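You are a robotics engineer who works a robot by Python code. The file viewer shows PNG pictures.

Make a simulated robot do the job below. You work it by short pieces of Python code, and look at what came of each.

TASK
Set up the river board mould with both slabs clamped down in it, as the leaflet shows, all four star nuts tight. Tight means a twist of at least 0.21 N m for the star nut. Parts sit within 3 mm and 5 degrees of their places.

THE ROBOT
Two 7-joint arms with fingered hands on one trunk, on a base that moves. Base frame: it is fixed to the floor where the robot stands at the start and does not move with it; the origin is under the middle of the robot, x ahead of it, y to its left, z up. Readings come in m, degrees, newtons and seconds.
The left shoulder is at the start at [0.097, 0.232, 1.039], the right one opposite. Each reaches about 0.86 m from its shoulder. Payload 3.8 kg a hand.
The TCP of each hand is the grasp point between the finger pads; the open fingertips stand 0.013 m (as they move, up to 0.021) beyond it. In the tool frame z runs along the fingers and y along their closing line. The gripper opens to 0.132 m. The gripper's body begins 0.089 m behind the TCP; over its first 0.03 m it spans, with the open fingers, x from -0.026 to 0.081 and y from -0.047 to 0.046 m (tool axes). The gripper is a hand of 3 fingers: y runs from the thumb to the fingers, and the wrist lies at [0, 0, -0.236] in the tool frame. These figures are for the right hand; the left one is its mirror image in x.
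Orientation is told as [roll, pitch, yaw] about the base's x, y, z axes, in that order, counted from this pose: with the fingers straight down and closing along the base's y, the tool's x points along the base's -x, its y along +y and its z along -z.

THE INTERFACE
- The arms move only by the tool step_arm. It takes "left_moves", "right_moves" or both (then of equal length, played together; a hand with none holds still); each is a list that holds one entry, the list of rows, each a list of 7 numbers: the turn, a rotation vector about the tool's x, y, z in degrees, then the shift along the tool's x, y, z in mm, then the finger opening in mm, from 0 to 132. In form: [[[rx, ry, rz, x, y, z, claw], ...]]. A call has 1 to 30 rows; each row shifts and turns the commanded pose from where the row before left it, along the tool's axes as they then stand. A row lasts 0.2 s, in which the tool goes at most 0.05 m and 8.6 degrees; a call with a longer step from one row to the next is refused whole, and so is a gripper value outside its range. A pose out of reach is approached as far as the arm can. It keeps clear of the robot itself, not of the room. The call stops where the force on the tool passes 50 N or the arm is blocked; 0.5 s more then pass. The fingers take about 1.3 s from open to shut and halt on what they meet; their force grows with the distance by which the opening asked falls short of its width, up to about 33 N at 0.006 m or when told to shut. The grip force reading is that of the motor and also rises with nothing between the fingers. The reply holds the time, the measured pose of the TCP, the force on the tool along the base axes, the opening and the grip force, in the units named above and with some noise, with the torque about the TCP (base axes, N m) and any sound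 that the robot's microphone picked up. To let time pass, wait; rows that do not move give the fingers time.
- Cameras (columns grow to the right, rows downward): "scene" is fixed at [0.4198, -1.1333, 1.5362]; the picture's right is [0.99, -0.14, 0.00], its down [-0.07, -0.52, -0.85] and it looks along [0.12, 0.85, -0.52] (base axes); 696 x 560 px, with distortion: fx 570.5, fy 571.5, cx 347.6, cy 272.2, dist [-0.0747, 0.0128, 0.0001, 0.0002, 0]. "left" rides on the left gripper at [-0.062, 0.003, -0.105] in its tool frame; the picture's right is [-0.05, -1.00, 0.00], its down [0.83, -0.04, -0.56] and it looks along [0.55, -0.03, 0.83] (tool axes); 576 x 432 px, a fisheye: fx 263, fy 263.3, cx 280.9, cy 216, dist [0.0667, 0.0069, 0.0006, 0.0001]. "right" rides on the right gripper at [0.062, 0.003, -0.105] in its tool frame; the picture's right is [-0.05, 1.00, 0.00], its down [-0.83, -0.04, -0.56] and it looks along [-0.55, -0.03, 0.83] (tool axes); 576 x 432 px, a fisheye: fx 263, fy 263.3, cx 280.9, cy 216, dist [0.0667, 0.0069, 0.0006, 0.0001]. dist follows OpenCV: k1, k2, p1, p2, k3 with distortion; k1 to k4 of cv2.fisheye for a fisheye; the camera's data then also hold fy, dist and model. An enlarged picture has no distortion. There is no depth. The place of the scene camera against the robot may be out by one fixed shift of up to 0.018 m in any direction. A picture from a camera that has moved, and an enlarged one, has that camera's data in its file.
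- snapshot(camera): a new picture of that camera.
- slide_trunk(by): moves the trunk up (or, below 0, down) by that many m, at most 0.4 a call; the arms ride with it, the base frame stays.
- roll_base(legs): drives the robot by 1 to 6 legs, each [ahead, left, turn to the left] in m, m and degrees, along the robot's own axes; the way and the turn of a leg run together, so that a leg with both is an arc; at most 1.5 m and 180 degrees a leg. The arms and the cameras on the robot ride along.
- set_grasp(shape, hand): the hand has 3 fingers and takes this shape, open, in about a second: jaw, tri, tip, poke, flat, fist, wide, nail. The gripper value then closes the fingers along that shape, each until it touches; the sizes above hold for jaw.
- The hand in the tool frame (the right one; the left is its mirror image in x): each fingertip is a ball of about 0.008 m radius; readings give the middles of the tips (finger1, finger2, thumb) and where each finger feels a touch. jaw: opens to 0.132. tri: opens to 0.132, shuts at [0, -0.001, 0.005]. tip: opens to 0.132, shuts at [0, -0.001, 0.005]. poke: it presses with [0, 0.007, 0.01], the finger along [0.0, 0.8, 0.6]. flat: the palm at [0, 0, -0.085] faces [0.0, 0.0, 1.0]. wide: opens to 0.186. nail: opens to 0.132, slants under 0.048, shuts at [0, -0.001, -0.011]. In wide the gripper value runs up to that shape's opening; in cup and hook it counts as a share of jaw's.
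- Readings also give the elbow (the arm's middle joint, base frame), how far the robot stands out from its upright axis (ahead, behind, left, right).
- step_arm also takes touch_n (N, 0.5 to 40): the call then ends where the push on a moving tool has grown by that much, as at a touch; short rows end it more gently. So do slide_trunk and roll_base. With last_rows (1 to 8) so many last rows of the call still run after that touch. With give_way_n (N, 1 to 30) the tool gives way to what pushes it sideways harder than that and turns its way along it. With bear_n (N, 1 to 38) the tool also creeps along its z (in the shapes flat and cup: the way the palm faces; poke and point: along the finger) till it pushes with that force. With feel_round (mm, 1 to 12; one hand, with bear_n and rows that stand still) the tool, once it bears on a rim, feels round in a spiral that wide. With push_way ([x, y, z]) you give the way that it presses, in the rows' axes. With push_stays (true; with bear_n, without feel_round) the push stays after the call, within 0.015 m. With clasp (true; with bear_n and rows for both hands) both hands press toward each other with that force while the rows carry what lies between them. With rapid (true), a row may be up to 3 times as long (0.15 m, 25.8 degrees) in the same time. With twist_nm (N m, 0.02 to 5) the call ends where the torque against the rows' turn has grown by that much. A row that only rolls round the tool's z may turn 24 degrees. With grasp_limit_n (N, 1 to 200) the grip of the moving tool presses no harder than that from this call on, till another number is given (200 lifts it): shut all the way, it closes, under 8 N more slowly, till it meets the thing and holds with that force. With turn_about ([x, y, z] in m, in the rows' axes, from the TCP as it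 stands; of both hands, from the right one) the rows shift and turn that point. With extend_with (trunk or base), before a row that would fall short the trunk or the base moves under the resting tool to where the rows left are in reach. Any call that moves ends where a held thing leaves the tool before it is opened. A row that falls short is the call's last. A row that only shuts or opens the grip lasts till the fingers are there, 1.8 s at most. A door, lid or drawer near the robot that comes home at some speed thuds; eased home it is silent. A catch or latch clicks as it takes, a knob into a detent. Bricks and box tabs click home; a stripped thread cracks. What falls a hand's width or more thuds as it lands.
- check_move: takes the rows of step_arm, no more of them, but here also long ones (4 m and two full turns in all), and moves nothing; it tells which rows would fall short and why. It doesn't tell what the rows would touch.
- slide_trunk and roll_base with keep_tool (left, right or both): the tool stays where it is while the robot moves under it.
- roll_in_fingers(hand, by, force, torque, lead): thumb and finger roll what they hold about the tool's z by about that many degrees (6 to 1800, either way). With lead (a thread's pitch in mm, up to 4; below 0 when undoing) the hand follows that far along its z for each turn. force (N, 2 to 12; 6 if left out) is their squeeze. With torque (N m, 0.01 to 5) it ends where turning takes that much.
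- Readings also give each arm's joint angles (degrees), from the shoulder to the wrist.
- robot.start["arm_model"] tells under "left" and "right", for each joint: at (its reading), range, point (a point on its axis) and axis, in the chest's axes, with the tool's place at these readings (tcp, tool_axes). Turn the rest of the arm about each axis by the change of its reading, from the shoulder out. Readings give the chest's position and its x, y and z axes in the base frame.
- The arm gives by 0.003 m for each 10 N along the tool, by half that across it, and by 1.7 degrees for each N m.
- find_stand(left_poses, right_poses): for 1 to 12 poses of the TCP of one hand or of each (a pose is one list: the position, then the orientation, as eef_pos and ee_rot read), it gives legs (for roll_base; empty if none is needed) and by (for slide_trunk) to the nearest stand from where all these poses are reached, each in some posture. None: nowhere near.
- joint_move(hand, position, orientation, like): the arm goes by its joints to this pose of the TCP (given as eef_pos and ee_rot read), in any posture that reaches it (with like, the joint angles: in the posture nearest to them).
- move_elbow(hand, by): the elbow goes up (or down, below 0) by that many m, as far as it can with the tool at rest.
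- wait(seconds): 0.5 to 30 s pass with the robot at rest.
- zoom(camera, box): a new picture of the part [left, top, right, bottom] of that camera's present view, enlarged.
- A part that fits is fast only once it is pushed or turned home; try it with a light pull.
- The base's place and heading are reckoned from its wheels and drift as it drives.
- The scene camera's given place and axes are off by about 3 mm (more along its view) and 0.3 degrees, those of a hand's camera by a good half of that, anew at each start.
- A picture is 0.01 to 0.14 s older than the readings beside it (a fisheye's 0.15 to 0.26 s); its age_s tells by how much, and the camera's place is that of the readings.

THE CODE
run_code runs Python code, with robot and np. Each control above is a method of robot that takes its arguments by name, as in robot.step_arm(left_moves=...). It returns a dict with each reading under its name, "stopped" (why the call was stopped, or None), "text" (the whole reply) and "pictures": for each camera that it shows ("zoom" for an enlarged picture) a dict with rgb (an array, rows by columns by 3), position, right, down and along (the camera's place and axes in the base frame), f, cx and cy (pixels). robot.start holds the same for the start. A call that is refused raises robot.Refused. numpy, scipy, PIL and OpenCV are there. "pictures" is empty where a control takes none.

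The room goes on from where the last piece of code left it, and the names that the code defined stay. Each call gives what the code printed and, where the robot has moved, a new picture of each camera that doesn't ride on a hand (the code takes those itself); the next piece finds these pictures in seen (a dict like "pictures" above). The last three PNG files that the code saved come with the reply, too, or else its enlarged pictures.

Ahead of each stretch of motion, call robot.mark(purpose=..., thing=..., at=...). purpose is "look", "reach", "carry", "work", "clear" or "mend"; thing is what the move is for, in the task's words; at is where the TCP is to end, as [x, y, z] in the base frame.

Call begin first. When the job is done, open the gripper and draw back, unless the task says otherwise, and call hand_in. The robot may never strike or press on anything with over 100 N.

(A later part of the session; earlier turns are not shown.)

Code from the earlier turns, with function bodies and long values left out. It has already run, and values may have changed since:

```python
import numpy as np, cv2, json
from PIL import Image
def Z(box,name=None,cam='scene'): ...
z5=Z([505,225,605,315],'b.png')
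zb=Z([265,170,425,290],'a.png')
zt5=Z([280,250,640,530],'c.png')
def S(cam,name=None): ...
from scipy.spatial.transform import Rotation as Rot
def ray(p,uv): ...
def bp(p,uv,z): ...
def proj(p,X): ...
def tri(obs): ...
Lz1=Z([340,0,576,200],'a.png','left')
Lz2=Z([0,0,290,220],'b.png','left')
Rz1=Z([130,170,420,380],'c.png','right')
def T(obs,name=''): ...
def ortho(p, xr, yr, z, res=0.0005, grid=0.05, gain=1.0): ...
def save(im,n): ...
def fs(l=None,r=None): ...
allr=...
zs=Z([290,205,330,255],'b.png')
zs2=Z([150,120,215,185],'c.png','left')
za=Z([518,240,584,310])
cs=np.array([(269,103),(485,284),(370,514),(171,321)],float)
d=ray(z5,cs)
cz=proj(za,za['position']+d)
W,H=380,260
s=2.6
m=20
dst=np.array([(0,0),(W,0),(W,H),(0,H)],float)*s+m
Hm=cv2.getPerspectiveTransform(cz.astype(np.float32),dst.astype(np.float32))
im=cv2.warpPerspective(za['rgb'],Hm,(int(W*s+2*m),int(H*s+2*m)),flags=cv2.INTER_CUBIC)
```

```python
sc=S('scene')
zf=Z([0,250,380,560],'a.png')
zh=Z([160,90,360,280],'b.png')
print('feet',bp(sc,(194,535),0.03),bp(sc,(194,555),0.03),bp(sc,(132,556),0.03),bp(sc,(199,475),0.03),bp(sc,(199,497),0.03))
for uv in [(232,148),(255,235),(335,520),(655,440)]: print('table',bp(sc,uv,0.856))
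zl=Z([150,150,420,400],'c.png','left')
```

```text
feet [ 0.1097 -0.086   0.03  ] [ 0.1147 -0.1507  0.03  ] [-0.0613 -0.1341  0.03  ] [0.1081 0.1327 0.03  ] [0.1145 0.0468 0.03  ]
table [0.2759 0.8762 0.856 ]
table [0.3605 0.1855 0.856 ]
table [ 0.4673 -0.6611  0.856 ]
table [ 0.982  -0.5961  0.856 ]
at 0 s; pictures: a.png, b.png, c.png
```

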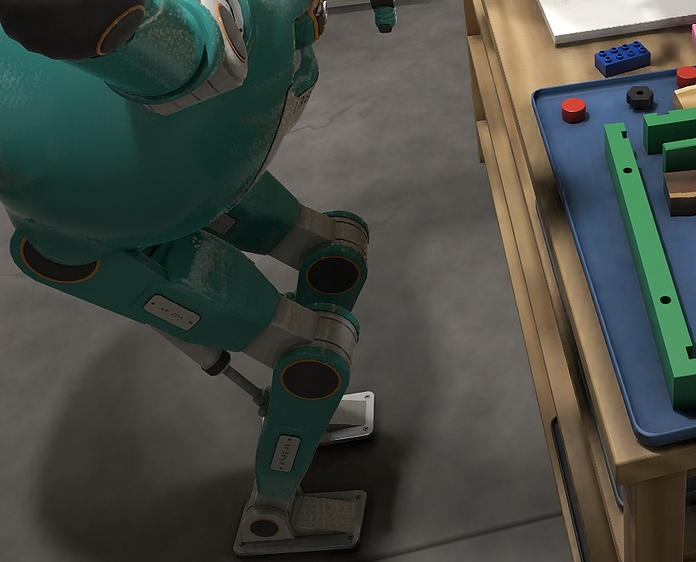

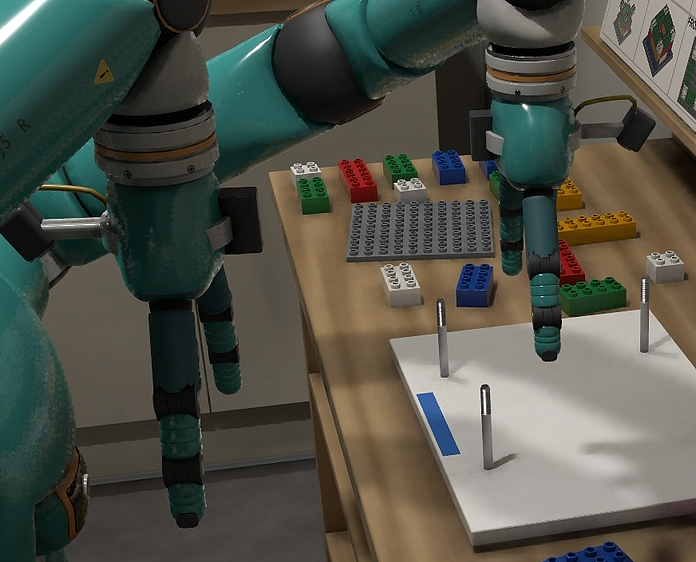

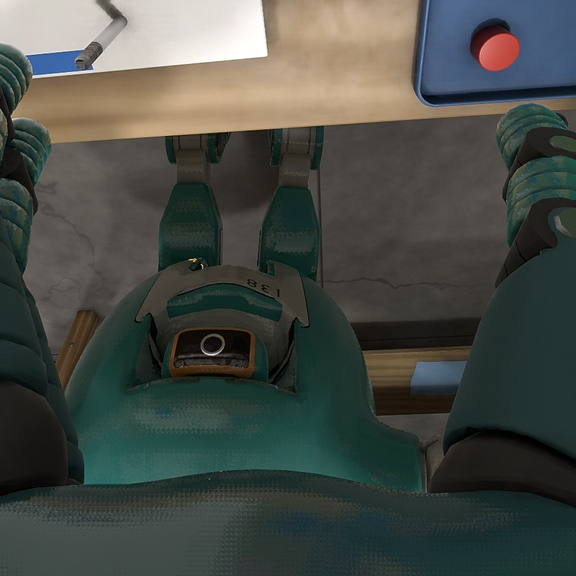

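```python
from scipy.optimize import least_squares
AM=robot.start['arm_model']
R0m=np.diag([-1.,1,-1])
def Rof(rpy): return Rot.from_euler('xyz',rpy,degrees=True).as_matrix()@R0m
def rpyof(R): return Rot.from_matrix(R@R0m).as_euler('xyz',degrees=True)
def rotm(ax,a):
    K=np.array([[0,-ax[2],ax[1]],[ax[2],0,-ax[0]],[-ax[1],ax[0],0]])
    return np.eye(3)+np.sin(a)*K+(1-np.cos(a))*K@K
_AM={h:dict(at=np.array(AM[h]['at']),pt=np.array(AM[h]['point']),ax=np.array([np.array(a)/np.linalg.norm(a) for a in AM[h]['axis']]),tcp=np.array(AM[h]['tcp']),ta=np.array(AM[h]['tool_axes']).T,rg=np.array(AM[h]['range'])) for h in ('left','right')}
def fk(h,q,full=False):
    m=_AM[h]; R=np.eye(3); t=np.zeros(3); pts=[]; axs=[]
    for i in range(7):
        pts.append(R@m['pt'][i]+t); axs.append(R@m['ax'][i])
        Ri=rotm(m['ax'][i],np.radians(q[i]-m['at'][i])); ti=m['pt'][i]-Ri@m['pt'][i]
        t=R@ti+t; R=R@Ri
    if full: return R@m['tcp']+t,R@m['ta'],np.array(pts),np.array(axs)
    return R@m['tcp']+t,R@m['ta']
st=robot.start
Cp=np.array(st['chest position']); Ca=np.array(st['chest axes']).T
for h in ('left','right'):
    p,R,pts,axs=fk(h,st[h+'_joint angles'],True); print(Cp+Ca@p, rpyof(Ca@R)); print(Cp+pts@Ca.T)
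def ik(h,p,R,q0,Cp,Ca,margin=3,w=0.0):
    m=_AM[h]; pc=Ca.T@(np.array(p)-Cp); Rc=Ca.T@R
    lo=m['rg'][:,0]+margin; hi=m['rg'][:,1]-margin
    q=np.clip(np.array(q0,float),lo,hi)
    for it in range(80):
        pp,RR,pts,axs=fk(h,q,True)
        e=np.r_[pc-pp,0.3*Rot.from_matrix(Rc@RR.T).as_rotvec()]
        if np.linalg.norm(e)<2e-4: break
        J=np.vstack([np.cross(axs,pp-pts).T,0.3*axs.T])
        for k in range(3):
            dq=np.degrees(J.T@np.linalg.solve(J@J.T+1e-4*np.eye(6),e))
            bad=((q<=lo+1e-6)&(dq<0))|((q>=hi-1e-6)&(dq>0))
            if not bad.any(): break
            J[:,bad]=0
        dq*=min(1,15/np.abs(dq).max()) if np.abs(dq).max()>0 else 0
        q=np.clip(q+dq,lo,hi)
    return q,np.linalg.norm(e)
def stand(x,y,th,Cp0=Cp,Ca0=Ca):
    Rz=Rot.from_euler('z',th,degrees=True).as_matrix(); return Rz@Cp0+np.array([x,y,0]),Rz@Ca0
P={'railA':(0.524,-0.443,0.89),'railB':(0.72,-0.25,0.89),'wall1':(0.655,-0.305,0.89),'wall2':(0.79,-0.578,0.89),'light':(0.74,-0.205,0.873),'dark':(0.70,-0.365,0.873),
'bar1':(0.79,-0.433,0.87),'bar2':(0.80,-0.493,0.87),'p1':(0.476,-0.197,0.872),'p2':(0.618,-0.148,0.872),'p3':(0.646,-0.449,0.872),'p4':(0.775,-0.537,0.872),
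'sp1':(0.703,-0.139,0.866),'sp2':(0.82,-0.122,0.866),'sp3':(0.615,-0.541,0.866),'sp4':(0.877,-0.375,0.866),'n1':(0.554,-0.186,0.874),'n2':(0.878,-0.33,0.874),'n3':(0.66,-0.545,0.874),'n4':(0.64,-0.60,0.874),
'railN':(0.471,0.149,0.99),'railF':(0.658,0.178,0.99),'wallR':(0.587,0.015,0.96),'wallL':(0.543,0.312,0.96),'barR':(0.578,0.075,0.97),'barL':(0.551,0.252,0.97),'sFL':(0.645,0.267,0.975),'sNL':(0.458,0.238,0.975),'sNR':(0.485,0.06,0.975),'sFR':(0.672,0.089,0.975)}
q0=st['right_joint angles']
for (x,y,th) in [(0.12,-0.086,35),(0.10,-0.1,50),(0.15,-0.05,22)]:
    c,a=stand(x,y,th); print(x,y,th)
    for k,p in P.items():
        best=None
        for qs in (q0,[60,60,30,80,100,-80,0],[90,30,60,60,70,-90,0]):
            q,e=ik('right',p,Rof([0,0,th]),qs,c,a)
            if best is None or e<best[1]-1e-4: best=(q,e)
        print('  ',k,np.round(best[0]),round(best[1]*1000,1))
```

```text
[ 0.5214 -0.0419  1.0717] [ 0.0457 -0.0671 -0.0012]
[[ 0.0698  0.1734  1.0143]
 [ 0.0981  0.2315  1.0386]
 [ 0.1858  0.2283  1.0791]
 [ 0.3867  0.1925  1.1801]
 [ 0.4466  0.1272  1.2259]
 [ 0.5211 -0.042   1.3081]
 [ 0.5211 -0.0419  1.2531]]
[ 0.3106 -0.313   1.1189] [-0.0524  0.0788 -0.0201]
[[ 0.0698 -0.1744  1.0143]
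 [ 0.0856 -0.2415  1.0119]
 [ 0.0895 -0.3208  1.0672]
 [ 0.1183 -0.4925  1.2137]
 [ 0.1846 -0.4482  1.2735]
 [ 0.3109 -0.3128  1.3552]
 [ 0.3109 -0.3129  1.3002]]
0.12 -0.086 35
   railA [ -42.   50.   94.  132.  104. -111.  -91.] 0.0
   railB [ 66. 126. -41. 110. 118. -78. -77.] 0.0
   wall1 [ 91. 139. -67. 124. 116. -78. -80.] 0.1
   wall2 [ 107.  123.  -96.   51.  115.  -89. -139.] 0.0
   light [  40.   93.   10.  105.   95. -107.  -64.] 0.1
   dark [ 95. 137. -77. 111. 114. -77. -93.] 0.0
   bar1 [   0.   86.   52.   79.   82. -110. -105.] 0.0
   bar2 [  98.  124.  -87.   70.  115.  -83. -122.] 0.1
   p1 [-32. 102.  82. 141. 119. -94. -32.] 57.1
   p2 [ 40. 101.   7. 129. 107. -96. -39.] 0.1
   p3 [ -34.   68.   80.  111.   94. -108.  -95.] 0.1
   p4 [ 105.  128.  -95.   68.  114.  -84. -128.] 0.0
   sp1 [  60.   90.  -10.  113.   96. -105.  -50.] 0.0
   sp2 [  82.   80.  -28.   83.   84. -109.  -69.] 0.0
   sp3 [ -41.   59.   84.  104.   91. -106. -113.] 0.1
   sp4 [  81.  104.  -54.   59.  104.  -92. -110.] 0.0
   n1 [ -4.  97.  56. 141. 110. -97. -33.] 0.2
   n2 [  76.  100.  -40.   62.   97.  -97. -103.] 0.0
   n3 [ -42.   67.   82.   94.   92. -104. -115.] 0.1
   n4 [ -48.   64.   83.   87.   94. -100. -125.] 0.0
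   railN [ 128.   42.  -53.  102.  107. -112.    4.] 0.0
   railF [ 129.   45.  -61.   68.   95. -112.  -36.] 0.0
   wallR [ 113.   71.  -46.  115.  109. -112.  -15.] 0.0
   wallL [ 131.   16.  -53.   46.   80. -112.  -32.] 0.0
   barR [ 120.   61.  -52.  106.  106. -111.  -13.] 0.1
   barL [ 129.   30.  -57.   68.   92. -112.  -22.] 0.0
   sFL [ 132.   25.  -57.   39.   82. -111.  -46.] 0.1
   sNL [ 129.   27.  -55.   82.   97. -112.   -4.] 0.0
   sNR [ 121.   55.  -47.  119.  113. -112.    7.] 0.0
   sFR [ 121.   61.  -57.   87.   99. -112.  -33.] 0.0
0.1 -0.1 50
   railA [ -49.   30.   97.  129.  101. -112. -116.] 0.1
   railB [101. 142. -80. 112. 113. -82. -96.] 0.0
   wall1 [ -37.   64.   87.  121.   99. -110.  -89.] 0.0
   wall2 [ -59.   82.   73.   40.  107.  -93. -158.] 0.0
   light [ 92. 135. -74. 110. 114. -77. -92.] 0.0
   dark [ -37.   63.   83.  107.   92. -108. -104.] 0.0
   bar1 [ 121.  143. -101.   77.  103.  -90. -131.] 0.0
   bar2 [ 129.  141. -104.   62.   97.  -94. -143.] 0.1
   p1 [ -41.   78.   92.  141.  119. -103.  -54.] 75.0
   p2 [ 87. 141. -62. 136. 116. -72. -70.] 0.0
   p3 [ -45.   50.   88.  109.   93. -106. -118.] 0.0
   p4 [ 115.  143. -106.   59.  110.  -88. -151.] 0.1
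   sp1 [ 79. 131. -59. 118. 115. -73. -78.] 0.0
   sp2 [ 71. 113. -47.  88. 110. -85. -89.] 0.0
   sp3 [ -50.   42.   87.   99.   91. -104. -136.] 0.0
   sp4 [ 104.  122.  -97.   57.  117.  -84. -134.] 0.0
   n1 [-45.  77.  90. 141. 110. -97. -57.] 14.3
   n2 [  98.  121.  -88.   62.  116.  -85. -127.] 0.0
   n3 [ -52.   50.   86.   89.   93. -101. -137.] 0.0
   n4 [ -55.   49.   84.   81.   94.  -99. -148.] 0.0
   railN [ 123.   62.  -52.  112.  112. -111.   -6.] 0.1
   railF [ 124.   68.  -61.   81.  100. -112.  -46.] 0.0
   wallR [ 24. 131.  22. 117. 129. -83. -49.] 0.0
   wallL [ 124.   41.  -57.   67.   89. -112.  -36.] 0.1
   barR [ 12. 144.  29. 107. 137. -77. -52.] 0.0
   barL [ 123.   53.  -58.   83.   97. -112.  -30.] 0.1
   sFL [ 125.   51.  -60.   61.   90. -112.  -50.] 0.0
   sNL [ 124.   48.  -56.   95.  102. -112.  -12.] 0.1
   sNR [ 17. 144.  38. 121. 140. -76. -36.] 0.0
   sFR [ -1. 144.  33.  87. 135. -82. -66.] 0.0
0.15 -0.05 22
   railA [ -37.   64.   88.  131.  104. -110.  -78.] 0.0
   railB [ 14. 126.  13. 105. 121. -76. -65.] 0.0
   wall1 [  18.   90.   37.  119.  100. -111.  -55.] 0.1
   wall2 [  89.  110.  -67.   51.  109.  -92. -123.] 0.0
   light [ -2. 137.  22.  99. 127. -68. -66.] 0.1
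   dark [ 72. 126. -50. 110. 116. -76. -79.] 0.0
   bar1 [ 74. 111. -49.  81. 109. -87. -95.] 0.0
   bar2 [  81.  111.  -59.   69.  109.  -88. -106.] 0.0
   p1 [-30. 113.  81. 141. 119. -88. -22.] 48.2
   p2 [ 11. 137.  22. 125. 125. -63. -42.] 0.0
   p3 [ 95. 138. -77. 113. 113. -77. -92.] 0.0
   p4 [  87.  116.  -70.   68.  113.  -85. -113.] 0.0
   sp1 [  81.   75.  -26.  112.   91. -112.  -36.] 0.0
   sp2 [  94.   65.  -35.   81.   79. -112.  -57.] 0.0
   sp3 [ -30.   72.   76.  102.   91. -107. -100.] 0.1
   sp4 [ 94.  88. -52.  58.  91. -99. -96.] 0.0
   n1 [ 33. 121.  12. 141. 118. -76. -31.] 0.0
   n2 [  94.   84.  -45.   61.   86. -103.  -90.] 0.0
   n3 [ 102.  137.  -87.   95.  112.  -81. -110.] 0.0
   n4 [ 124.  140.  -98.   87.  101.  -92. -117.] 0.0
   railN [ 131.   29.  -52.   99.  106. -112.   15.] 0.0
   railF [ 132.   31.  -59.   64.   94. -112.  -25.] 0.0
   wallR [ 118.   57.  -49.  113.  107. -112.   -3.] 0.0
   wallL [ 136.    1.  -49.   40.   78. -111.  -23.] 0.0
   barR [ 123.   47.  -53.  104.  105. -112.   -2.] 0.0
   barL [ 132.   16.  -55.   64.   90. -112.  -11.] 0.0
   sFL [ 137.    9.  -53.   31.   79. -110.  -38.] 0.0
   sNL [ 133.   14.  -54.   79.   96. -112.    7.] 0.1
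   sNR [ 124.   42.  -48.  117.  112. -112.   19.] 0.1
   sFR [ 125.   47.  -57.   84.   98. -112.  -22.] 0.1
at 0 s; pictures: none, as the robot has not moved
```

```python
CUR={}
def cur(cam):
    CUR[cam]=S(cam); return CUR[cam]
def look(cam,X,half=None,p=None):
    p=p or CUR[cam]
    H,W=p['rgb'].shape[:2]
    u,v=proj(p,X)
    if half is None: half=50 if cam=='scene' else 40
    b=[u-half,v-half,u+half,v+half]
    b=[max(0,min(W-8,b[0])),max(0,min(H-8,b[1])),min(W,max(8,b[2])),min(H,max(8,b[3]))]
    return Z([float(x) for x in b],None,cam)
def crop(p,X,half=40,scale=4,marks=(),gain=1.0):
    u,v=proj(p,X); u0,v0=int(round(u))-half,int(round(v))-half
    M=np.array([[scale,0,-u0*scale+(scale-1)/2],[0,scale,-v0*scale+(scale-1)/2]],float)
    im=cv2.warpAffine(p['rgb'],M,(2*half*scale,2*half*scale),flags=cv2.INTER_CUBIC)
    im=np.clip(im.astype(float)*gain,0,255).astype(np.uint8)
    for mk in marks:
        pts=proj(p,np.array(mk).reshape(-1,3)); pts=pts@M[:,:2].T+M[:,2]
        if len(pts)==1: cv2.drawMarker(im,tuple(int(round(x)) for x in pts[0]),(255,0,0),cv2.MARKER_CROSS,9,1)
        else: cv2.polylines(im,[np.round(pts*16).astype(np.int32)],False,(255,0,0),1,cv2.LINE_AA,4)
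    cv2.putText(im,'%d,%d x%d'%(u0,v0,scale),(2,12),0,0.4,(255,255,0),1)
    return im
def circ(c,r,n=40):
    a=np.linspace(0,2*np.pi,n); return np.array(c)+r*np.stack([np.cos(a),np.sin(a),0*a],1)
def tile(ims,nc):
    h=max(i.shape[0] for i in ims); w=max(i.shape[1] for i in ims); nr=(len(ims)+nc-1)//nc
    o=np.zeros((nr*h,nc*w,3),np.uint8)
    for k,i in enumerate(ims): o[(k//nc)*h:(k//nc)*h+i.shape[0],(k%nc)*w:(k%nc)*w+i.shape[1]]=i
    return o
def studs(c,th,a=0.18,b=0.19):
    u=np.array([np.cos(np.radians(th)),np.sin(np.radians(th))]); v=np.array([-u[1],u[0]]); c=np.array(c[:2])
    return {'NR':c-u*b/2-v*a/2,'NL':c-u*b/2+v*a/2,'FR':c+u*b/2-v*a/2,'FL':c+u*b/2+v*a/2}
cur('left');cur('scene');cur('right')
SD=studs((0.5655,0.1635),8.5)
A0={};ims=[]
for cam in ('left','scene'):
  for k,s in SD.items():
    try:
        p=look(cam,np.r_[s,0.915],55 if cam=='left' else 46); A0[cam,k]=p; print(cam,k,p['f'])
        im=p['rgb'].copy()
        for z in (0.876,0.951):
            cv2.polylines(im,[np.round(proj(p,circ(np.r_[s,z],0.004))*16).astype(np.int32)],False,(255,0,0),1,cv2.LINE_AA,4)
        ims.append(im)
    except robot.Refused as e: print(cam,k,e)
save(tile(ims[:-4],2),'a.png'); save(tile(ims[-4:],2),'b.png')
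```

```text
left NR 1121.4
left NL 680.9
left FR 827.0
left FL 391.0
scene NR 3478.9
scene NL 3466.0
scene FR 3475.7
scene FL 3472.4
at 0 s; pictures: a.png, b.png
```

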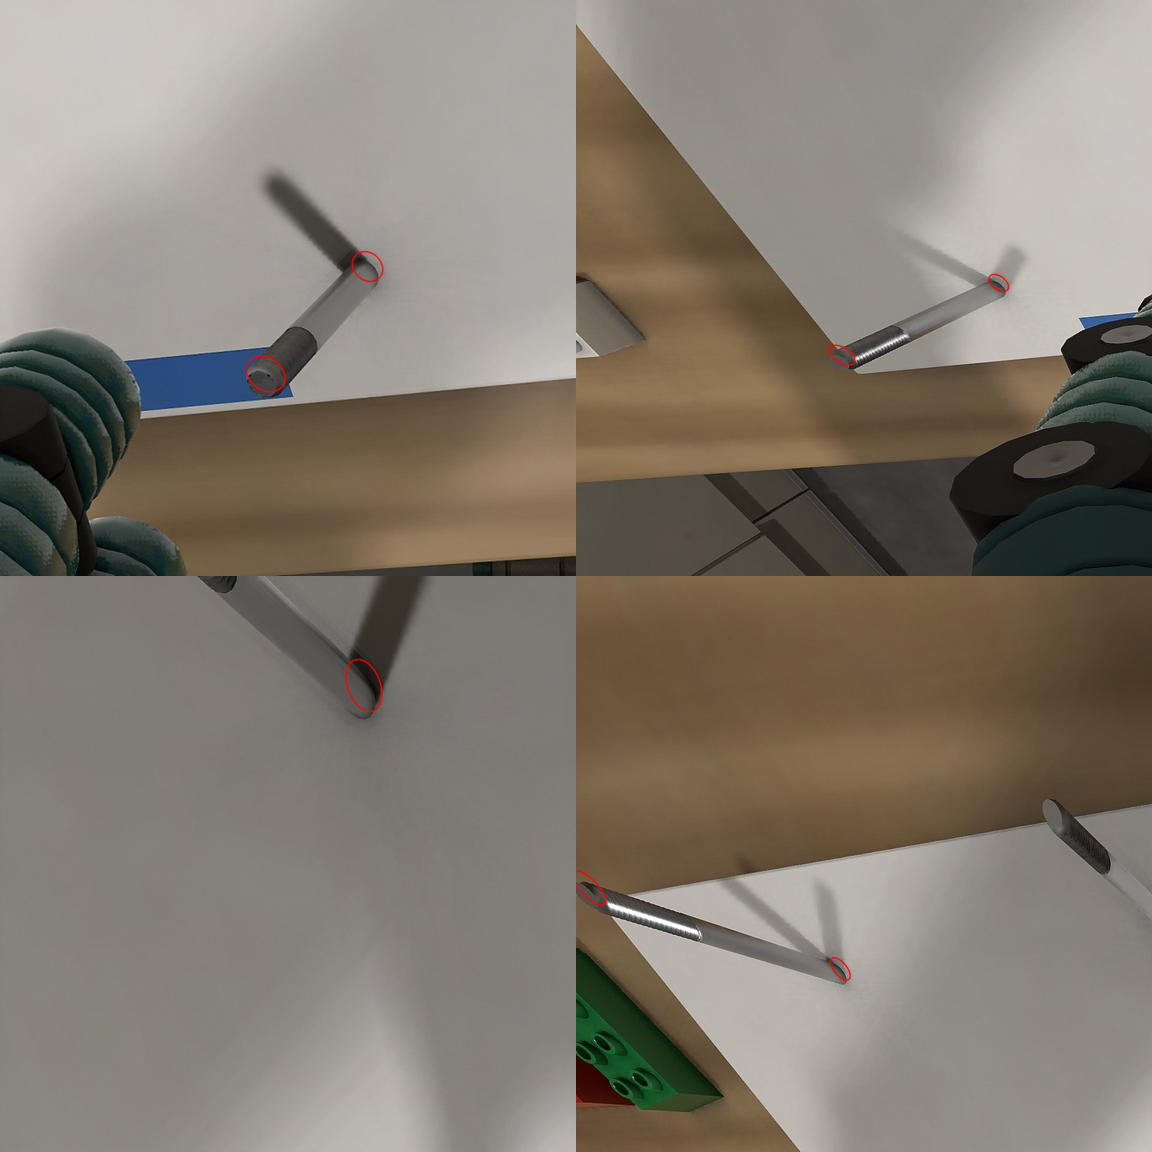

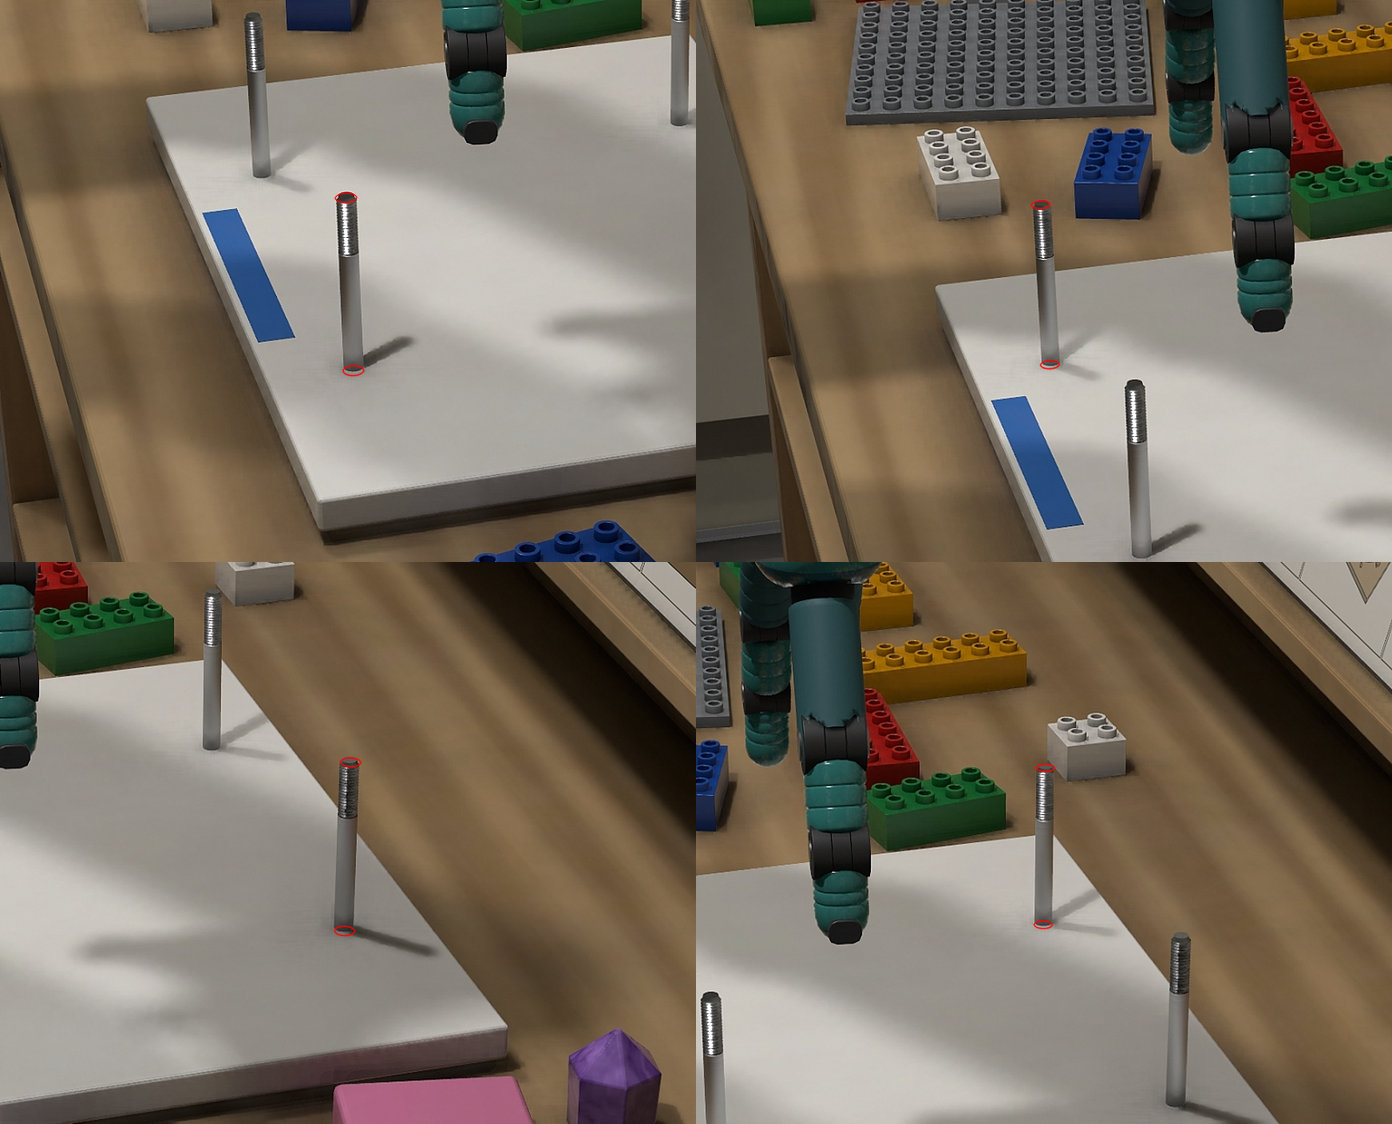

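```python
TR0={k:look('scene',p) for k,p in P.items() if k[0] not in '' and k in ('railA','railB','wall1','wall2','light','dark','bar1','bar2','p1','p2','p3','p4','sp1','sp2','sp3','sp4','n1','n2','n3','n4')}
robot.mark(purpose='reach',thing='long rail',at=[0.524,-0.443,0.89])
r=robot.slide_trunk(by=0.12); print(r['text'])
Image.fromarray(S('scene')['rgb']).save('a.png')
```

```text
clock: 2.0
left_eef_pos: [0.5208, -0.0412, 1.1905]
left_ee_rot: [0.2, 0.3, 0.0]
left_force: [0.1, 0.0, 0.5]
left_moment: [-0.02, 0.01, 0.01]
left_grip_width: 0.132
left_finger_force: 0.0
left_shape: jaw
left_fingertips: [[-0.0115, 0.0739, 0.0057], [0.0121, 0.0744, 0.0047], [0.0001, -0.0754, 0.0031]]
left_joint angles: [131.3, 21.8, -67.0, 43.4, -77.0, 112.4, -35.0]
left_elbow: [0.3404, 0.1676, 1.3097]
right_eef_pos: [0.3109, -0.3131, 1.2385]
right_ee_rot: [0.1, 0.4, 0.0]
right_force: [-0.2, 0.7, 0.2]
right_moment: [0.0, 0.0, -0.03]
right_grip_width: 0.132
right_finger_force: 0.1
right_shape: jaw
right_fingertips: [[0.012, 0.0743, 0.0047], [-0.0121, 0.0743, 0.0054], [-0.0001, -0.0754, 0.004]]
right_joint angles: [20.1, 133.5, 30.8, 102.4, 141.5, -105.5, -53.0]
right_elbow: [0.0745, -0.466, 1.3733]
trunk travel left (down, up): [-0.445, 0.037]
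robot x, y, heading: [0.001, 0.0017, 0.2]
stands out: [0.609, 0.28, 0.304, 0.547]
chest position: [0.0132, 0.0001, 1.1508]
chest axes: [[0.9594, 0.0001, -0.2819], [-0.0001, 1.0, 0.0001], [0.2819, -0.0001, 0.9594]]
at 2 s; pictures: scene, a.png
```

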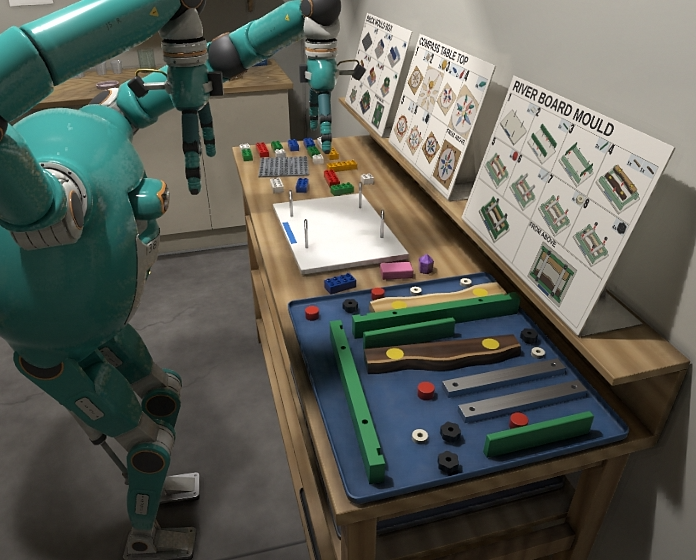

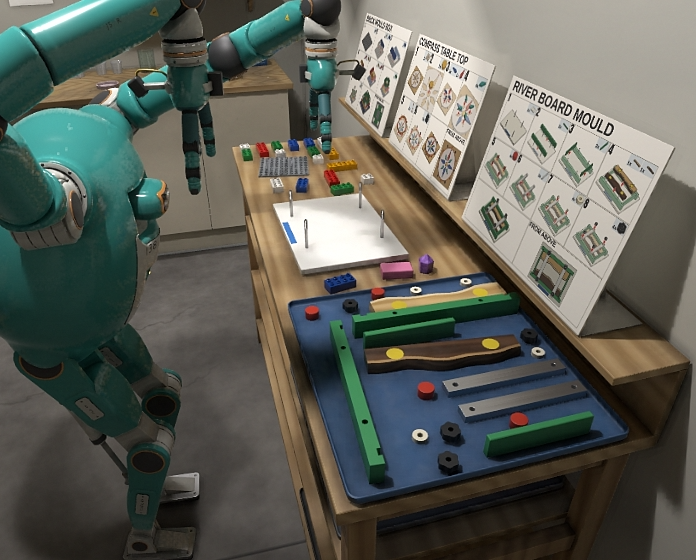

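```python
ST=r
def bpy(p,uv,y):
    d=ray(p,uv)[0]; return p['position']+d*(y-p['position'][1])/d[1]
sc=cur('scene')
print('head',bpy(sc,(169,195),0.0),'chest',bpy(sc,(159,240),-0.02),bpy(sc,(145,290),-0.03),'knee',bpy(sc,(169,460),-0.1),bpy(sc,(178,405),0.1), 'back',bpy(sc,(0,330),-0.05))
Cp1=np.array(r['chest position']); Ca1=np.array(r['chest axes']).T
def tostand(p,yaw,x,y,th):
    Rz=Rot.from_euler('z',-th,degrees=True).as_matrix(); q=Rz@(np.array(p)-[x,y,0]); return [float(q[0]),float(q[1]),float(q[2]),0,0,float(yaw-th)]
YAW={k:8 for k in P}; YAW.update(railA=93,railN=98.5,railF=98.5)
def edge_clear(x,y,th):
    n=np.array([np.cos(np.radians(7.2)),np.sin(np.radians(7.2))]); Rz=Rot.from_euler('z',th,degrees=True).as_matrix()[:2,:2]
    pts=np.array([[0.115,-0.15],[0.14,-0.14],[0.16,0],[0.14,-0.1],[0.08,-0.19],[0,-0.21]])@Rz.T+[x,y]
    return -((pts-[0.384,0])@n).max()
def teststand(x,y,th,keys=None):
    out=[]
    for k in keys or P:
        o=robot.find_stand(right_poses=[tostand(P[k],YAW[k],x,y,th)])
        if o.get('legs')!=[] or abs(o.get('by') or 0)>1e-6: out.append((k,o.get('legs'),o.get('by')))
    print((x,y,th),'clear %.3f'%edge_clear(x,y,th),out)
import time; t=time.time()
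teststand(0.15,-0.08,35); print(time.time()-t)
teststand(0.17,-0.07,25)
teststand(0.16,-0.09,45)
```

```text
head [0.1985 0.     1.0584] chest [ 0.1654 -0.02    0.9651] [ 0.1165 -0.03    0.8484] knee [ 0.0989 -0.1     0.375 ] [0.1002 0.1    0.3742] back [-0.2132 -0.05    0.7836]
(0.15, -0.08, 35) clear 0.053 [('wall2', [[0.0, -0.075, 0.0]], 0.0), ('bar2', [[0.0, -0.075, 0.0]], 0.0), ('p1', [[-0.075, 0.0, 0.0]], 0.0), ('p4', [[0.0, -0.075, 0.0]], 0.0), ('sp2', [], -0.1), ('sp4', [[0.075, -0.075, 0.0]], 0.0), ('n2', [[0.075, -0.075, 0.0]], 0.0), ('railF', [[0.0, 0.0, 15.0]], 0.0), ('wallL', [[0.15, 0.0, 0.0]], 0.0), ('barL', [[0.075, 0.0, 0.0]], 0.0), ('sFL', [[0.15, 0.0, 0.0]], 0.0), ('sNL', [[0.075, 0.0, 0.0]], 0.0), ('sFR', [], -0.1)]
9.133767127990723
(0.17, -0.07, 25) clear 0.045 [('wall2', [[0.075, -0.075, 0.0]], 0.0), ('bar1', [], -0.1), ('bar2', [[0.075, 0.0, 0.0]], 0.0), ('p1', [[-0.075, 0.0, 0.0]], 0.0), ('p4', [[0.075, 0.0, 0.0]], 0.0), ('sp2', [[0.075, 0.0, 0.0]], 0.0), ('sp4', [[0.075, -0.075, 0.0]], 0.0), ('n2', [[0.075, -0.075, 0.0]], 0.0), ('railF', [[0.075, 0.075, 0.0]], 0.0), ('wallL', [[0.15, 0.075, 0.0]], 0.0), ('barL', [[0.075, 0.075, 0.0]], 0.0), ('sFL', [[0.15, 0.075, 0.0]], 0.0), ('sNL', [[0.0, 0.075, 0.0]], 0.0), ('sFR', [[0.075, 0.0, 0.0]], 0.0)]
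(0.16, -0.09, 45) clear 0.037 [('wall2', [[0.0, -0.075, 0.0]], 0.0), ('bar2', [[0.0, -0.075, 0.0]], 0.0), ('p1', [[-0.075, 0.075, 0.0]], 0.0), ('p4', [[0.0, -0.075, 0.0]], 0.0), ('sp4', [[0.0, -0.075, 0.0]], 0.0), ('n1', [[0.0, 0.075, 0.0]], 0.0), ('n2', [[0.075, 0.0, 0.0]], 0.0), ('railF', [[0.075, 0.0, 0.0]], 0.0), ('wallL', [[0.075, 0.075, 0.0]], 0.0), ('barL', [[0.075, 0.0, 0.0]], 0.0), ('sFL', [[0.15, 0.0, 0.0]], 0.0)]
at 2 s; pictures: scene
```

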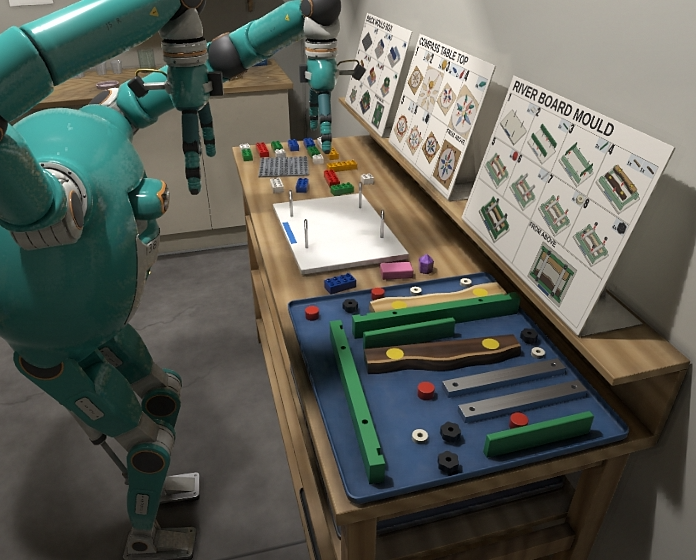

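```python
def row(p0,Ra,p1,Rb,g):
    rv=Rot.from_matrix(Ra.T@Rb).as_rotvec(degrees=True); d=Ra.T@(np.array(p1)-np.array(p0))*1000
    return [float(x) for x in np.r_[rv,d,g]]
def pose(r,h='right'): return np.array(r[h+'_eef_pos'],float),Rof(r[h+'_ee_rot'])
def chk(wps,h='right',st=None):
    p,R=pose(st or ST,h); rows=[]
    for (q,rpy) in wps:
        Rb=Rof(rpy) if np.ndim(rpy)==1 else rpy
        rows.append(row(p,R,q,Rb,100)); p,R=np.array(q),Rb
    try: return robot.check_move(**{h+'_moves':[rows]})['text']
    except robot.Refused as e: return 'REF '+str(e)
def chkstand(x,y,th,keys=None):
    print((x,y,th),'clear %.3f'%edge_clear(x,y,th))
    for k in keys or P:
        q=tostand(P[k],YAW[k],x,y,th); up=[q[0],q[1],max(q[2],1.0)]
        t=chk([([0.42,-0.28,1.03],[0,0,0]),(up,q[3:]),(q[:3],q[3:])])
        print('  ',k,np.round(q[:2],2),t[:260].replace('\n',' | '))
def edge_clear(x,y,th):
    n=np.array([np.cos(np.radians(7.2)),np.sin(np.radians(7.2))]); Rz=Rot.from_euler('z',th,degrees=True).as_matrix()[:2,:2]
    a=np.radians(np.arange(0,-100,-10)); el=np.stack([-0.05+0.18*np.cos(a),0.21*np.sin(a)],1)
    pts=np.vstack([[[0.115,-0.15],[0.11,-0.15]],el])@Rz.T+[x,y]
    return -((pts-[0.384,0])@n).max()
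chkstand(0.19,-0.07,35)
```

```text
(0.19, -0.07, 35) clear 0.030
   railA [ 0.06 -0.5 ] every row is in reach | right fingertips at the last pose, as now bent (base frame): [[-0.009, -0.468, 0.884], [0.004, -0.448, 0.884], [0.124, -0.537, 0.886]]
   railB [ 0.33 -0.45] every row is in reach | right fingertips at the last pose, as now bent (base frame): [[0.354, -0.38, 0.887], [0.376, -0.391, 0.887], [0.298, -0.518, 0.887]]
   wall1 [ 0.25 -0.46] every row is in reach | right fingertips at the last pose, as now bent (base frame): [[0.27, -0.388, 0.886], [0.291, -0.399, 0.886], [0.213, -0.526, 0.887]]
   wall2 [ 0.2  -0.76] every row is in reach | right fingertips at the last pose, as now bent (base frame): [[0.224, -0.689, 0.886], [0.245, -0.7, 0.886], [0.167, -0.827, 0.887]]
   light [ 0.37 -0.43] every row is in reach | right fingertips at the last pose, as now bent (base frame): [[0.397, -0.355, 0.87], [0.418, -0.366, 0.87], [0.34, -0.493, 0.871]]
   dark [ 0.25 -0.53] every row is in reach | right fingertips at the last pose, as now bent (base frame): [[0.272, -0.463, 0.869], [0.294, -0.474, 0.869], [0.215, -0.601, 0.87]]
   bar1 [ 0.28 -0.64] every row is in reach | right fingertips at the last pose, as now bent (base frame): [[0.307, -0.57, 0.867], [0.328, -0.581, 0.867], [0.25, -0.708, 0.868]]
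   bar2 [ 0.26 -0.7 ] every row is in reach | right fingertips at the last pose, as now bent (base frame): [[0.281, -0.625, 0.867], [0.302, -0.636, 0.867], [0.224, -0.763, 0.867]]
   p1 [ 0.16 -0.27] right hand would fall short: row 2, 3 (row 2: joint 4 at its end (1 is at the shoulder); short by 0.094 m and 10.0 degrees; no clear posture reaches the last pose from here; it does with the base -0.1 m ahead and 0.0 to the left; it does with the tool turned b
   p2 [ 0.31 -0.31] every row is in reach | right fingertips at the last pose, as now bent (base frame): [[0.33, -0.238, 0.868], [0.351, -0.249, 0.868], [0.273, -0.376, 0.869]]
   p3 [ 0.16 -0.57] every row is in reach | right fingertips at the last pose, as now bent (base frame): [[0.18, -0.501, 0.868], [0.201, -0.511, 0.868], [0.123, -0.639, 0.868]]
   p4 [ 0.21 -0.72] every row is in reach | right fingertips at the last pose, as now bent (base frame): [[0.235, -0.647, 0.868], [0.256, -0.658, 0.868], [0.178, -0.785, 0.869]]
   sp1 [ 0.38 -0.35] every row is in reach | right fingertips at the last pose, as now bent (base frame): [[0.404, -0.279, 0.863], [0.426, -0.29, 0.863], [0.347, -0.418, 0.864]]
   sp2 [ 0.49 -0.4 ] every row is in reach | right fingertips at the last pose, as now bent (base frame): [[0.51, -0.332, 0.864], [0.531, -0.343, 0.864], [0.453, -0.471, 0.864]]
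   sp3 [ 0.08 -0.63] every row is in reach | right fingertips at the last pose, as now bent (base frame): [[0.102, -0.558, 0.861], [0.123, -0.569, 0.861], [0.045, -0.696, 0.862]]
   sp4 [ 0.39 -0.64] every row is in reach | right fingertips at the last pose, as now bent (base frame): [[0.412, -0.572, 0.863], [0.433, -0.583, 0.864], [0.355, -0.711, 0.864]]
   n1 [ 0.23 -0.3 ] right hand would fall short: row 2, 3 (row 2: joint 4 at its end (1 is at the shoulder); short by 0.021 m and 3.0 degrees; the last pose is in reach with the trunk moved by -0.25 m; with extend_with the robot looks for a place from which the rows are in reach)
   n2 [ 0.41 -0.61] every row is in reach | right fingertips at the last pose, as now bent (base frame): [[0.438, -0.536, 0.872], [0.459, -0.547, 0.872], [0.381, -0.674, 0.872]]
   n3 [ 0.11 -0.66] every row is in reach | right fingertips at the last pose, as now bent (base frame): [[0.136, -0.587, 0.869], [0.158, -0.598, 0.87], [0.079, -0.725, 0.87]]
   n4 [ 0.06 -0.69] every row is in reach | right fingertips at the last pose, as now bent (base frame): [[0.088, -0.621, 0.869], [0.11, -0.632, 0.869], [0.031, -0.759, 0.87]]
   railN [0.36 0.02] right hand would fall short: row 2, 3 (row 2: joint 2 at its end (1 is at the shoulder); short by 0.184 m and 38.0 degrees; another posture of the arm reaches the last pose; with extend_with the robot looks for a place from which the rows are in reach) | right f
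   railF [ 0.53 -0.07] right hand would fall short: row 2, 3 (row 2: joint 2 at its end (1 is at the shoulder); short by 0.157 m and 41.0 degrees; the last pose is in reach with the trunk moved by -0.1 m; with extend_with the robot looks for a place from which the rows are in reach)
   wallR [ 0.37 -0.16] every row is in reach | right fingertips at the last pose, as now bent (base frame): [[0.397, -0.087, 0.956], [0.418, -0.097, 0.957], [0.34, -0.225, 0.957]]
   wallL [0.51 0.11] right hand would fall short: row 2, 3 (row 2: joint 2 at its end (1 is at the shoulder); short by 0.31 m and 20.0 degrees; another posture of the arm reaches the last pose; with extend_with the robot looks for a place from which the rows are in reach) | right fi
   barR [ 0.4 -0.1] right hand would fall short: row 2, 3 (row 2: joint 2 at its end (1 is at the shoulder); short by 0.067 m and 10.0 degrees; another posture of the arm reaches the last pose; with extend_with the robot looks for a place from which the rows are in reach) | right f
   barL [0.48 0.06] right hand would fall short: row 2, 3 (row 2: joint 2 at its end (1 is at the shoulder); short by 0.25 m and 19.0 degrees; the last pose is in reach with the trunk moved by -0.3 m; with extend_with the robot looks for a place from which the rows are in reach) | 
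   sFL [0.57 0.02] right hand would fall short: row 2, 3 (row 2: joint 2 at its end (1 is at the shoulder); short by 0.244 m and 19.0 degrees; no clear posture reaches the last pose from here; it does with the base 0.071 m ahead and -0.071 to the left; it does with the tool turn
   sNL [0.4 0.1] right hand would fall short: row 2, 3 (row 2: joint 2 at its end (1 is at the shoulder); short by 0.272 m and 19.0 degrees; another posture of the arm reaches the last pose; with extend_with the robot looks for a place from which the rows are in reach) | right f
   sNR [ 0.32 -0.06] right hand would fall short: row 2, 3 (row 2: joint 2 at its end (1 is at the shoulder); short by 0.093 m and 10.0 degrees; another posture of the arm reaches the last pose; with extend_with the robot looks for a place from which the rows are in reach) | right f
   sFR [ 0.49 -0.15] right hand would fall short: row 2, 3 (row 2: joint 2 at its end (1 is at the shoulder); short by 0.067 m and 12.0 degrees; the last pose is in reach with the trunk moved by -0.05 m; with extend_with the robot looks for a place from which the rows are in reach
at 2 s; pictures: scene
```

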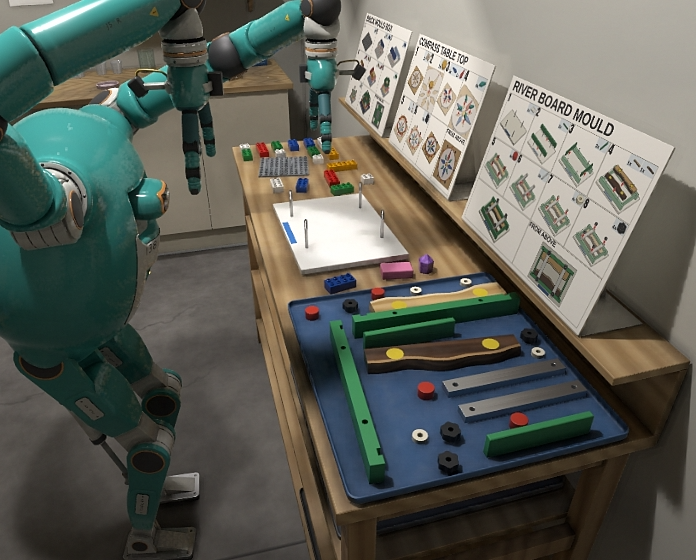

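```python
def ikpref(h,p,R,qpref,Cp,Ca):
    m=_AM[h]; pc=Ca.T@(np.array(p)-Cp); Rc=Ca.T@R
    mid=m['rg'].mean(1); half=(m['rg'][:,1]-m['rg'][:,0])/2
    def f(q):
        pp,RR=fk(h,q)
        return np.r_[(pc-pp)*1000,300*Rot.from_matrix(Rc@RR.T).as_rotvec(),0.5*((q-mid)/half)**5*np.array([1,1,1,.2,1,1,1]),0.003*(q-qpref)]
    s=least_squares(f,np.clip(qpref,m['rg'][:,0]+1,m['rg'][:,1]-1),bounds=(m['rg'][:,0],m['rg'][:,1]),max_nfev=200)
    return s.x,np.linalg.norm(s.fun[:6])
for (x,y,th) in [(0.185,-0.04,28)]:
    c,a=stand(x,y,th,Cp1,Ca1); print(x,y,th,edge_clear(x,y,th))
    for k,p in P.items():
        q,e=ikpref('right',p,Rof([0,0,YAW[k]]),np.array([70,60,-30,90,95,-85,-30.]),c,a)
        _,_,pts,_=fk('right',q,True)
        print('  ',k,np.round(q),round(e,1),'elbow rel',np.round(Cp1+Ca1@pts[3],2))
print(chk([([0.45,0.2,1.15],[0,0,30]),([0.33,0.40,1.05],[0,0,105])],'left'))
q,e=ikpref('left',[0.33,0.40,1.05],Rof([0,0,105]),np.array(ST['left_joint angles']),Cp1,Ca1); print(q,e)
```

```text
0.185 -0.04 28 0.04167315775739103
   railA [  40.  147.  -90.  136.  116.  -25. -171.] 9.3 elbow rel [-0.01 -0.45  1.38]
   railB [ 47. 104. -44. 116.  97. -71. -41.] 0.0 elbow rel [ 0.11 -0.55  1.22]
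   wall1 [ 57. 122. -66. 129. 100. -56. -45.] 0.0 elbow rel [ 0.05 -0.53  1.29]
   wall2 [  -6.   93.   11.   56.   99.  -83. -105.] 0.0 elbow rel [ 0.06 -0.57  1.16]
   light [ 54.  93. -46. 111.  90. -79. -36.] 0.0 elbow rel [ 0.15 -0.55  1.17]
   dark [ 54. 120. -70. 115. 106. -53. -62.] 0.0 elbow rel [ 0.06 -0.54  1.28]
   bar1 [ 42. 110. -57.  86. 114. -62. -82.] 0.0 elbow rel [ 0.09 -0.55  1.24]
   bar2 [ -2.  93.   6.  71.  97. -79. -89.] 0.0 elbow rel [ 0.06 -0.56  1.16]
   p1 [  16.   61.   -0.  144.   80. -115.  -12.] 76.1 elbow rel [ 0.09 -0.52  0.98]
   p2 [ 56.  90. -48. 136.  85. -80.  -8.] 0.0 elbow rel [ 0.17 -0.54  1.16]
   p3 [ 61. 132. -90. 116. 111. -45. -79.] 0.0 elbow rel [ 0.   -0.52  1.31]
   p4 [  47.  113.  -74.   73.  128.  -59. -104.] 0.0 elbow rel [ 0.08 -0.55  1.24]
   sp1 [ 62.  85. -52. 118.  86. -82. -22.] 0.0 elbow rel [ 0.19 -0.53  1.15]
   sp2 [ 74.  74. -59.  88.  87. -84. -40.] 0.0 elbow rel [ 0.25 -0.49  1.13]
   sp3 [  63.  135. -104.  107.  123.  -42. -103.] 0.0 elbow rel [-0.02 -0.51  1.31]
   sp4 [ 53.  88. -45.  64.  95. -81. -80.] 0.0 elbow rel [ 0.17 -0.54  1.15]
   n1 [  19.   65.   -0.  144.   78. -111.  -12.] 16.0 elbow rel [ 0.1  -0.53  1.01]
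   n2 [ 59.  86. -48.  69.  94. -82. -73.] 0.0 elbow rel [ 0.18 -0.54  1.15]
   n3 [  67.  130. -102.   98.  123.  -48. -102.] 0.0 elbow rel [-0.   -0.52  1.3 ]
   n4 [  72.  131. -111.   90.  129.  -50. -115.] 0.0 elbow rel [-0.01 -0.52  1.29]
   railN [115.  36. -74. 113. 102. -87. -59.] 0.0 elbow rel [ 0.37 -0.26  1.23]
   railF [111.  39. -77.  81. 100. -90. -94.] 0.0 elbow rel [ 0.37 -0.29  1.22]
   wallR [100.  65. -72. 125.  98. -87.  12.] 0.0 elbow rel [ 0.31 -0.43  1.21]
   wallL [115.  11. -78.  60.  98. -89.   2.] 0.0 elbow rel [ 0.36 -0.13  1.2 ]
   barR [106.  55. -75. 116.  99. -87.  15.] 0.0 elbow rel [ 0.34 -0.38  1.22]
   barL [114.  24. -78.  79.  99. -88.   9.] 0.0 elbow rel [ 0.38 -0.2   1.21]
   sFL [114.  21. -78.  57.  98. -90. -10.] 0.0 elbow rel [ 0.38 -0.19  1.2 ]
   sNL [117.  21. -77.  92. 101. -86.  26.] 0.0 elbow rel [ 0.37 -0.18  1.22]
   sNR [110.  50. -74. 130. 101. -86.  34.] 0.0 elbow rel [ 0.35 -0.35  1.23]
   sFR [106.  55. -76.  98.  99. -89.  -3.] 0.0 elbow rel [ 0.35 -0.38  1.21]
every row is in reach
left fingertips at the last pose, as now bent (base frame): [[0.255, 0.392, 1.044], [0.261, 0.368, 1.044], [0.402, 0.419, 1.045]]
[105.4545 115.1961 -75.6383 124.7327 -67.8815  92.4654  49.0577] 0.0004516884195040117
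at 2 s; pictures: scene
```

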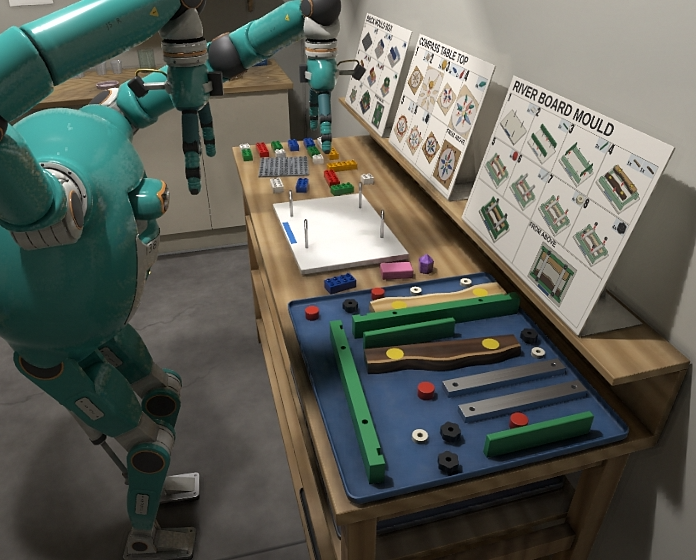

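```python
YAW.update(railA=-87,railN=-81.5)
def lockang(q):
    _,_,pts,axs=fk('right',q,True); return np.degrees(np.arccos(abs(axs[0]@axs[2])))
print([ (q2,round(lockang([0,q2,0,90,0,0,0]))) for q2 in (60,80,90,100,110,120)])
SX=(0.16,-0.05,27)
c,a=stand(*SX,Cp1,Ca1); print(edge_clear(*SX), c+a@np.array([0.0348,-0.241,0.0061]))
for k,p in P.items():
    q,e=ikpref('right',p,Rof([0,0,YAW[k]]),np.array([60,30,-30,90,95,-85,0.]),c,a)
    _,_,pts,_=fk('right',q,True)
    print('  ',k,np.round(q),round(e,1),'elbow rel',np.round(Cp1+Ca1@pts[3],2))
for z in (1.0,1.05):
  for qp in ([0,60,30,120,90,-95,20.],[-20,60,60,120,90,-95,20.],[40,90,-30,120,90,-85,20.]):
    q,e=ikpref('right',(0.524,-0.443,z),Rof([0,0,-87]),np.array(qp),c,a); _,_,pts,_=fk('right',q,True); print(z,np.round(q),e,np.round(Cp1+Ca1@pts[3],2))
```

```text
[(60, 47), (80, 27), (90, 17), (100, 7), (110, 3), (120, 13)]
0.06948837830612861 [ 0.3124 -0.2427  1.1468]
   railA [-43.  57.  58. 133.  82. -97.  28.] 0.0 elbow rel [-0.15 -0.51  1.09]
   railB [ 46.  95. -36. 109.  93. -80. -42.] 0.0 elbow rel [ 0.14 -0.55  1.17]
   wall1 [ -5.  89.  18. 120.  88. -87. -43.] 0.0 elbow rel [ 0.05 -0.57  1.14]
   wall2 [  20.   96.  -18.   50.  104.  -81. -107.] 0.0 elbow rel [ 0.1  -0.56  1.16]
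   light [ 57.  86. -45. 104.  88. -83. -38.] 0.0 elbow rel [ 0.18 -0.54  1.14]
   dark [ -7.  87.  18. 106.  87. -86. -58.] 0.0 elbow rel [ 0.04 -0.57  1.13]
   bar1 [ 25.  98. -25.  78. 101. -75. -79.] 0.0 elbow rel [ 0.11 -0.56  1.18]
   bar2 [ 24.  96. -22.  66. 101. -78. -91.] 0.0 elbow rel [ 0.1  -0.56  1.16]
   p1 [  21.   61.   -4.  144.   79. -115.  -10.] 53.6 elbow rel [ 0.11 -0.52  0.99]
   p2 [ 59.  85. -48. 129.  84. -84. -12.] 0.0 elbow rel [ 0.19 -0.53  1.14]
   p3 [-28.  74.  42. 109.  82. -91. -69.] 0.0 elbow rel [-0.05 -0.56  1.11]
   p4 [  3.  93.   2.  65.  97. -81. -96.] 0.0 elbow rel [ 0.07 -0.56  1.15]
   sp1 [ 65.  80. -52. 111.  85. -85. -25.] 0.0 elbow rel [ 0.22 -0.52  1.13]
   sp2 [ 77.  68. -59.  78.  86. -86. -44.] 0.0 elbow rel [ 0.28 -0.47  1.13]
   sp3 [-36.  66.  51. 102.  80. -92. -86.] 0.0 elbow rel [-0.1  -0.54  1.1 ]
   sp4 [ 62.  80. -46.  54.  90. -85. -83.] 0.0 elbow rel [ 0.21 -0.52  1.13]
   n1 [ 43.  94. -36. 143.  84. -80.  -6.] 0.0 elbow rel [ 0.14 -0.55  1.16]
   n2 [ 66.  79. -49.  58.  89. -86. -77.] 0.0 elbow rel [ 0.22 -0.52  1.13]
   n3 [-30.  73.  46.  93.  83. -91. -88.] 0.0 elbow rel [-0.06 -0.55  1.11]
   n4 [-34.  70.  50.  86.  82. -91. -98.] 0.0 elbow rel [-0.07 -0.55  1.11]
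   railN [116.  35. -77. 107. 102. -86. 115.] 0.0 elbow rel [ 0.37 -0.26  1.24]
   railF [ 111.   35.  -77.   72.   99.  -92. -101.] 0.0 elbow rel [ 0.38 -0.27  1.21]
   wallR [ 99.  63. -71. 119.  97. -89.   7.] 0.0 elbow rel [ 0.32 -0.42  1.2 ]
   wallL [115.   7. -76.  48.  96. -91.  -5.] 0.0 elbow rel [ 0.36 -0.11  1.19]
   barR [105.  52. -74. 110.  98. -89.   9.] 0.0 elbow rel [ 0.35 -0.37  1.21]
   barL [114.  21. -77.  71.  98. -89.   3.] 0.0 elbow rel [ 0.38 -0.19  1.21]
   sFL [114.  15. -76.  43.  96. -92. -19.] 0.0 elbow rel [ 0.37 -0.15  1.2 ]
   sNL [116.  20. -76.  86.  99. -88.  20.] 0.0 elbow rel [ 0.37 -0.18  1.22]
   sNR [108.  49. -73. 125. 100. -88.  28.] 0.0 elbow rel [ 0.36 -0.35  1.22]
   sFR [106.  51. -75.  90.  98. -90.  -9.] 0.0 elbow rel [ 0.35 -0.36  1.21]
1.0 [ -51.   64.   81.  131.  100. -105.   31.] 0.00108481887505279 [-0.14 -0.52  1.15]
1.0 [ -52.   64.   81.  131.  101. -105.   31.] 0.0010180038733936532 [-0.14 -0.52  1.16]
1.0 [100. 147. -90. 129. 107. -88.  26.] 39.165321021187346 [-0.1  -0.5   1.26]
1.05 [ -55.   67.   92.  127.  108. -109.   32.] 0.0015956026388344955 [-0.13 -0.53  1.18]
1.05 [ -55.   67.   92.  127.  108. -109.   32.] 0.0015302428959506104 [-0.13 -0.53  1.18]
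1.05 [ 127.  147.  -90.  126.  107. -114.   31.] 33.53137704894476 [-0.09 -0.52  1.19]
at 2 s; pictures: none, as the robot has not moved
```

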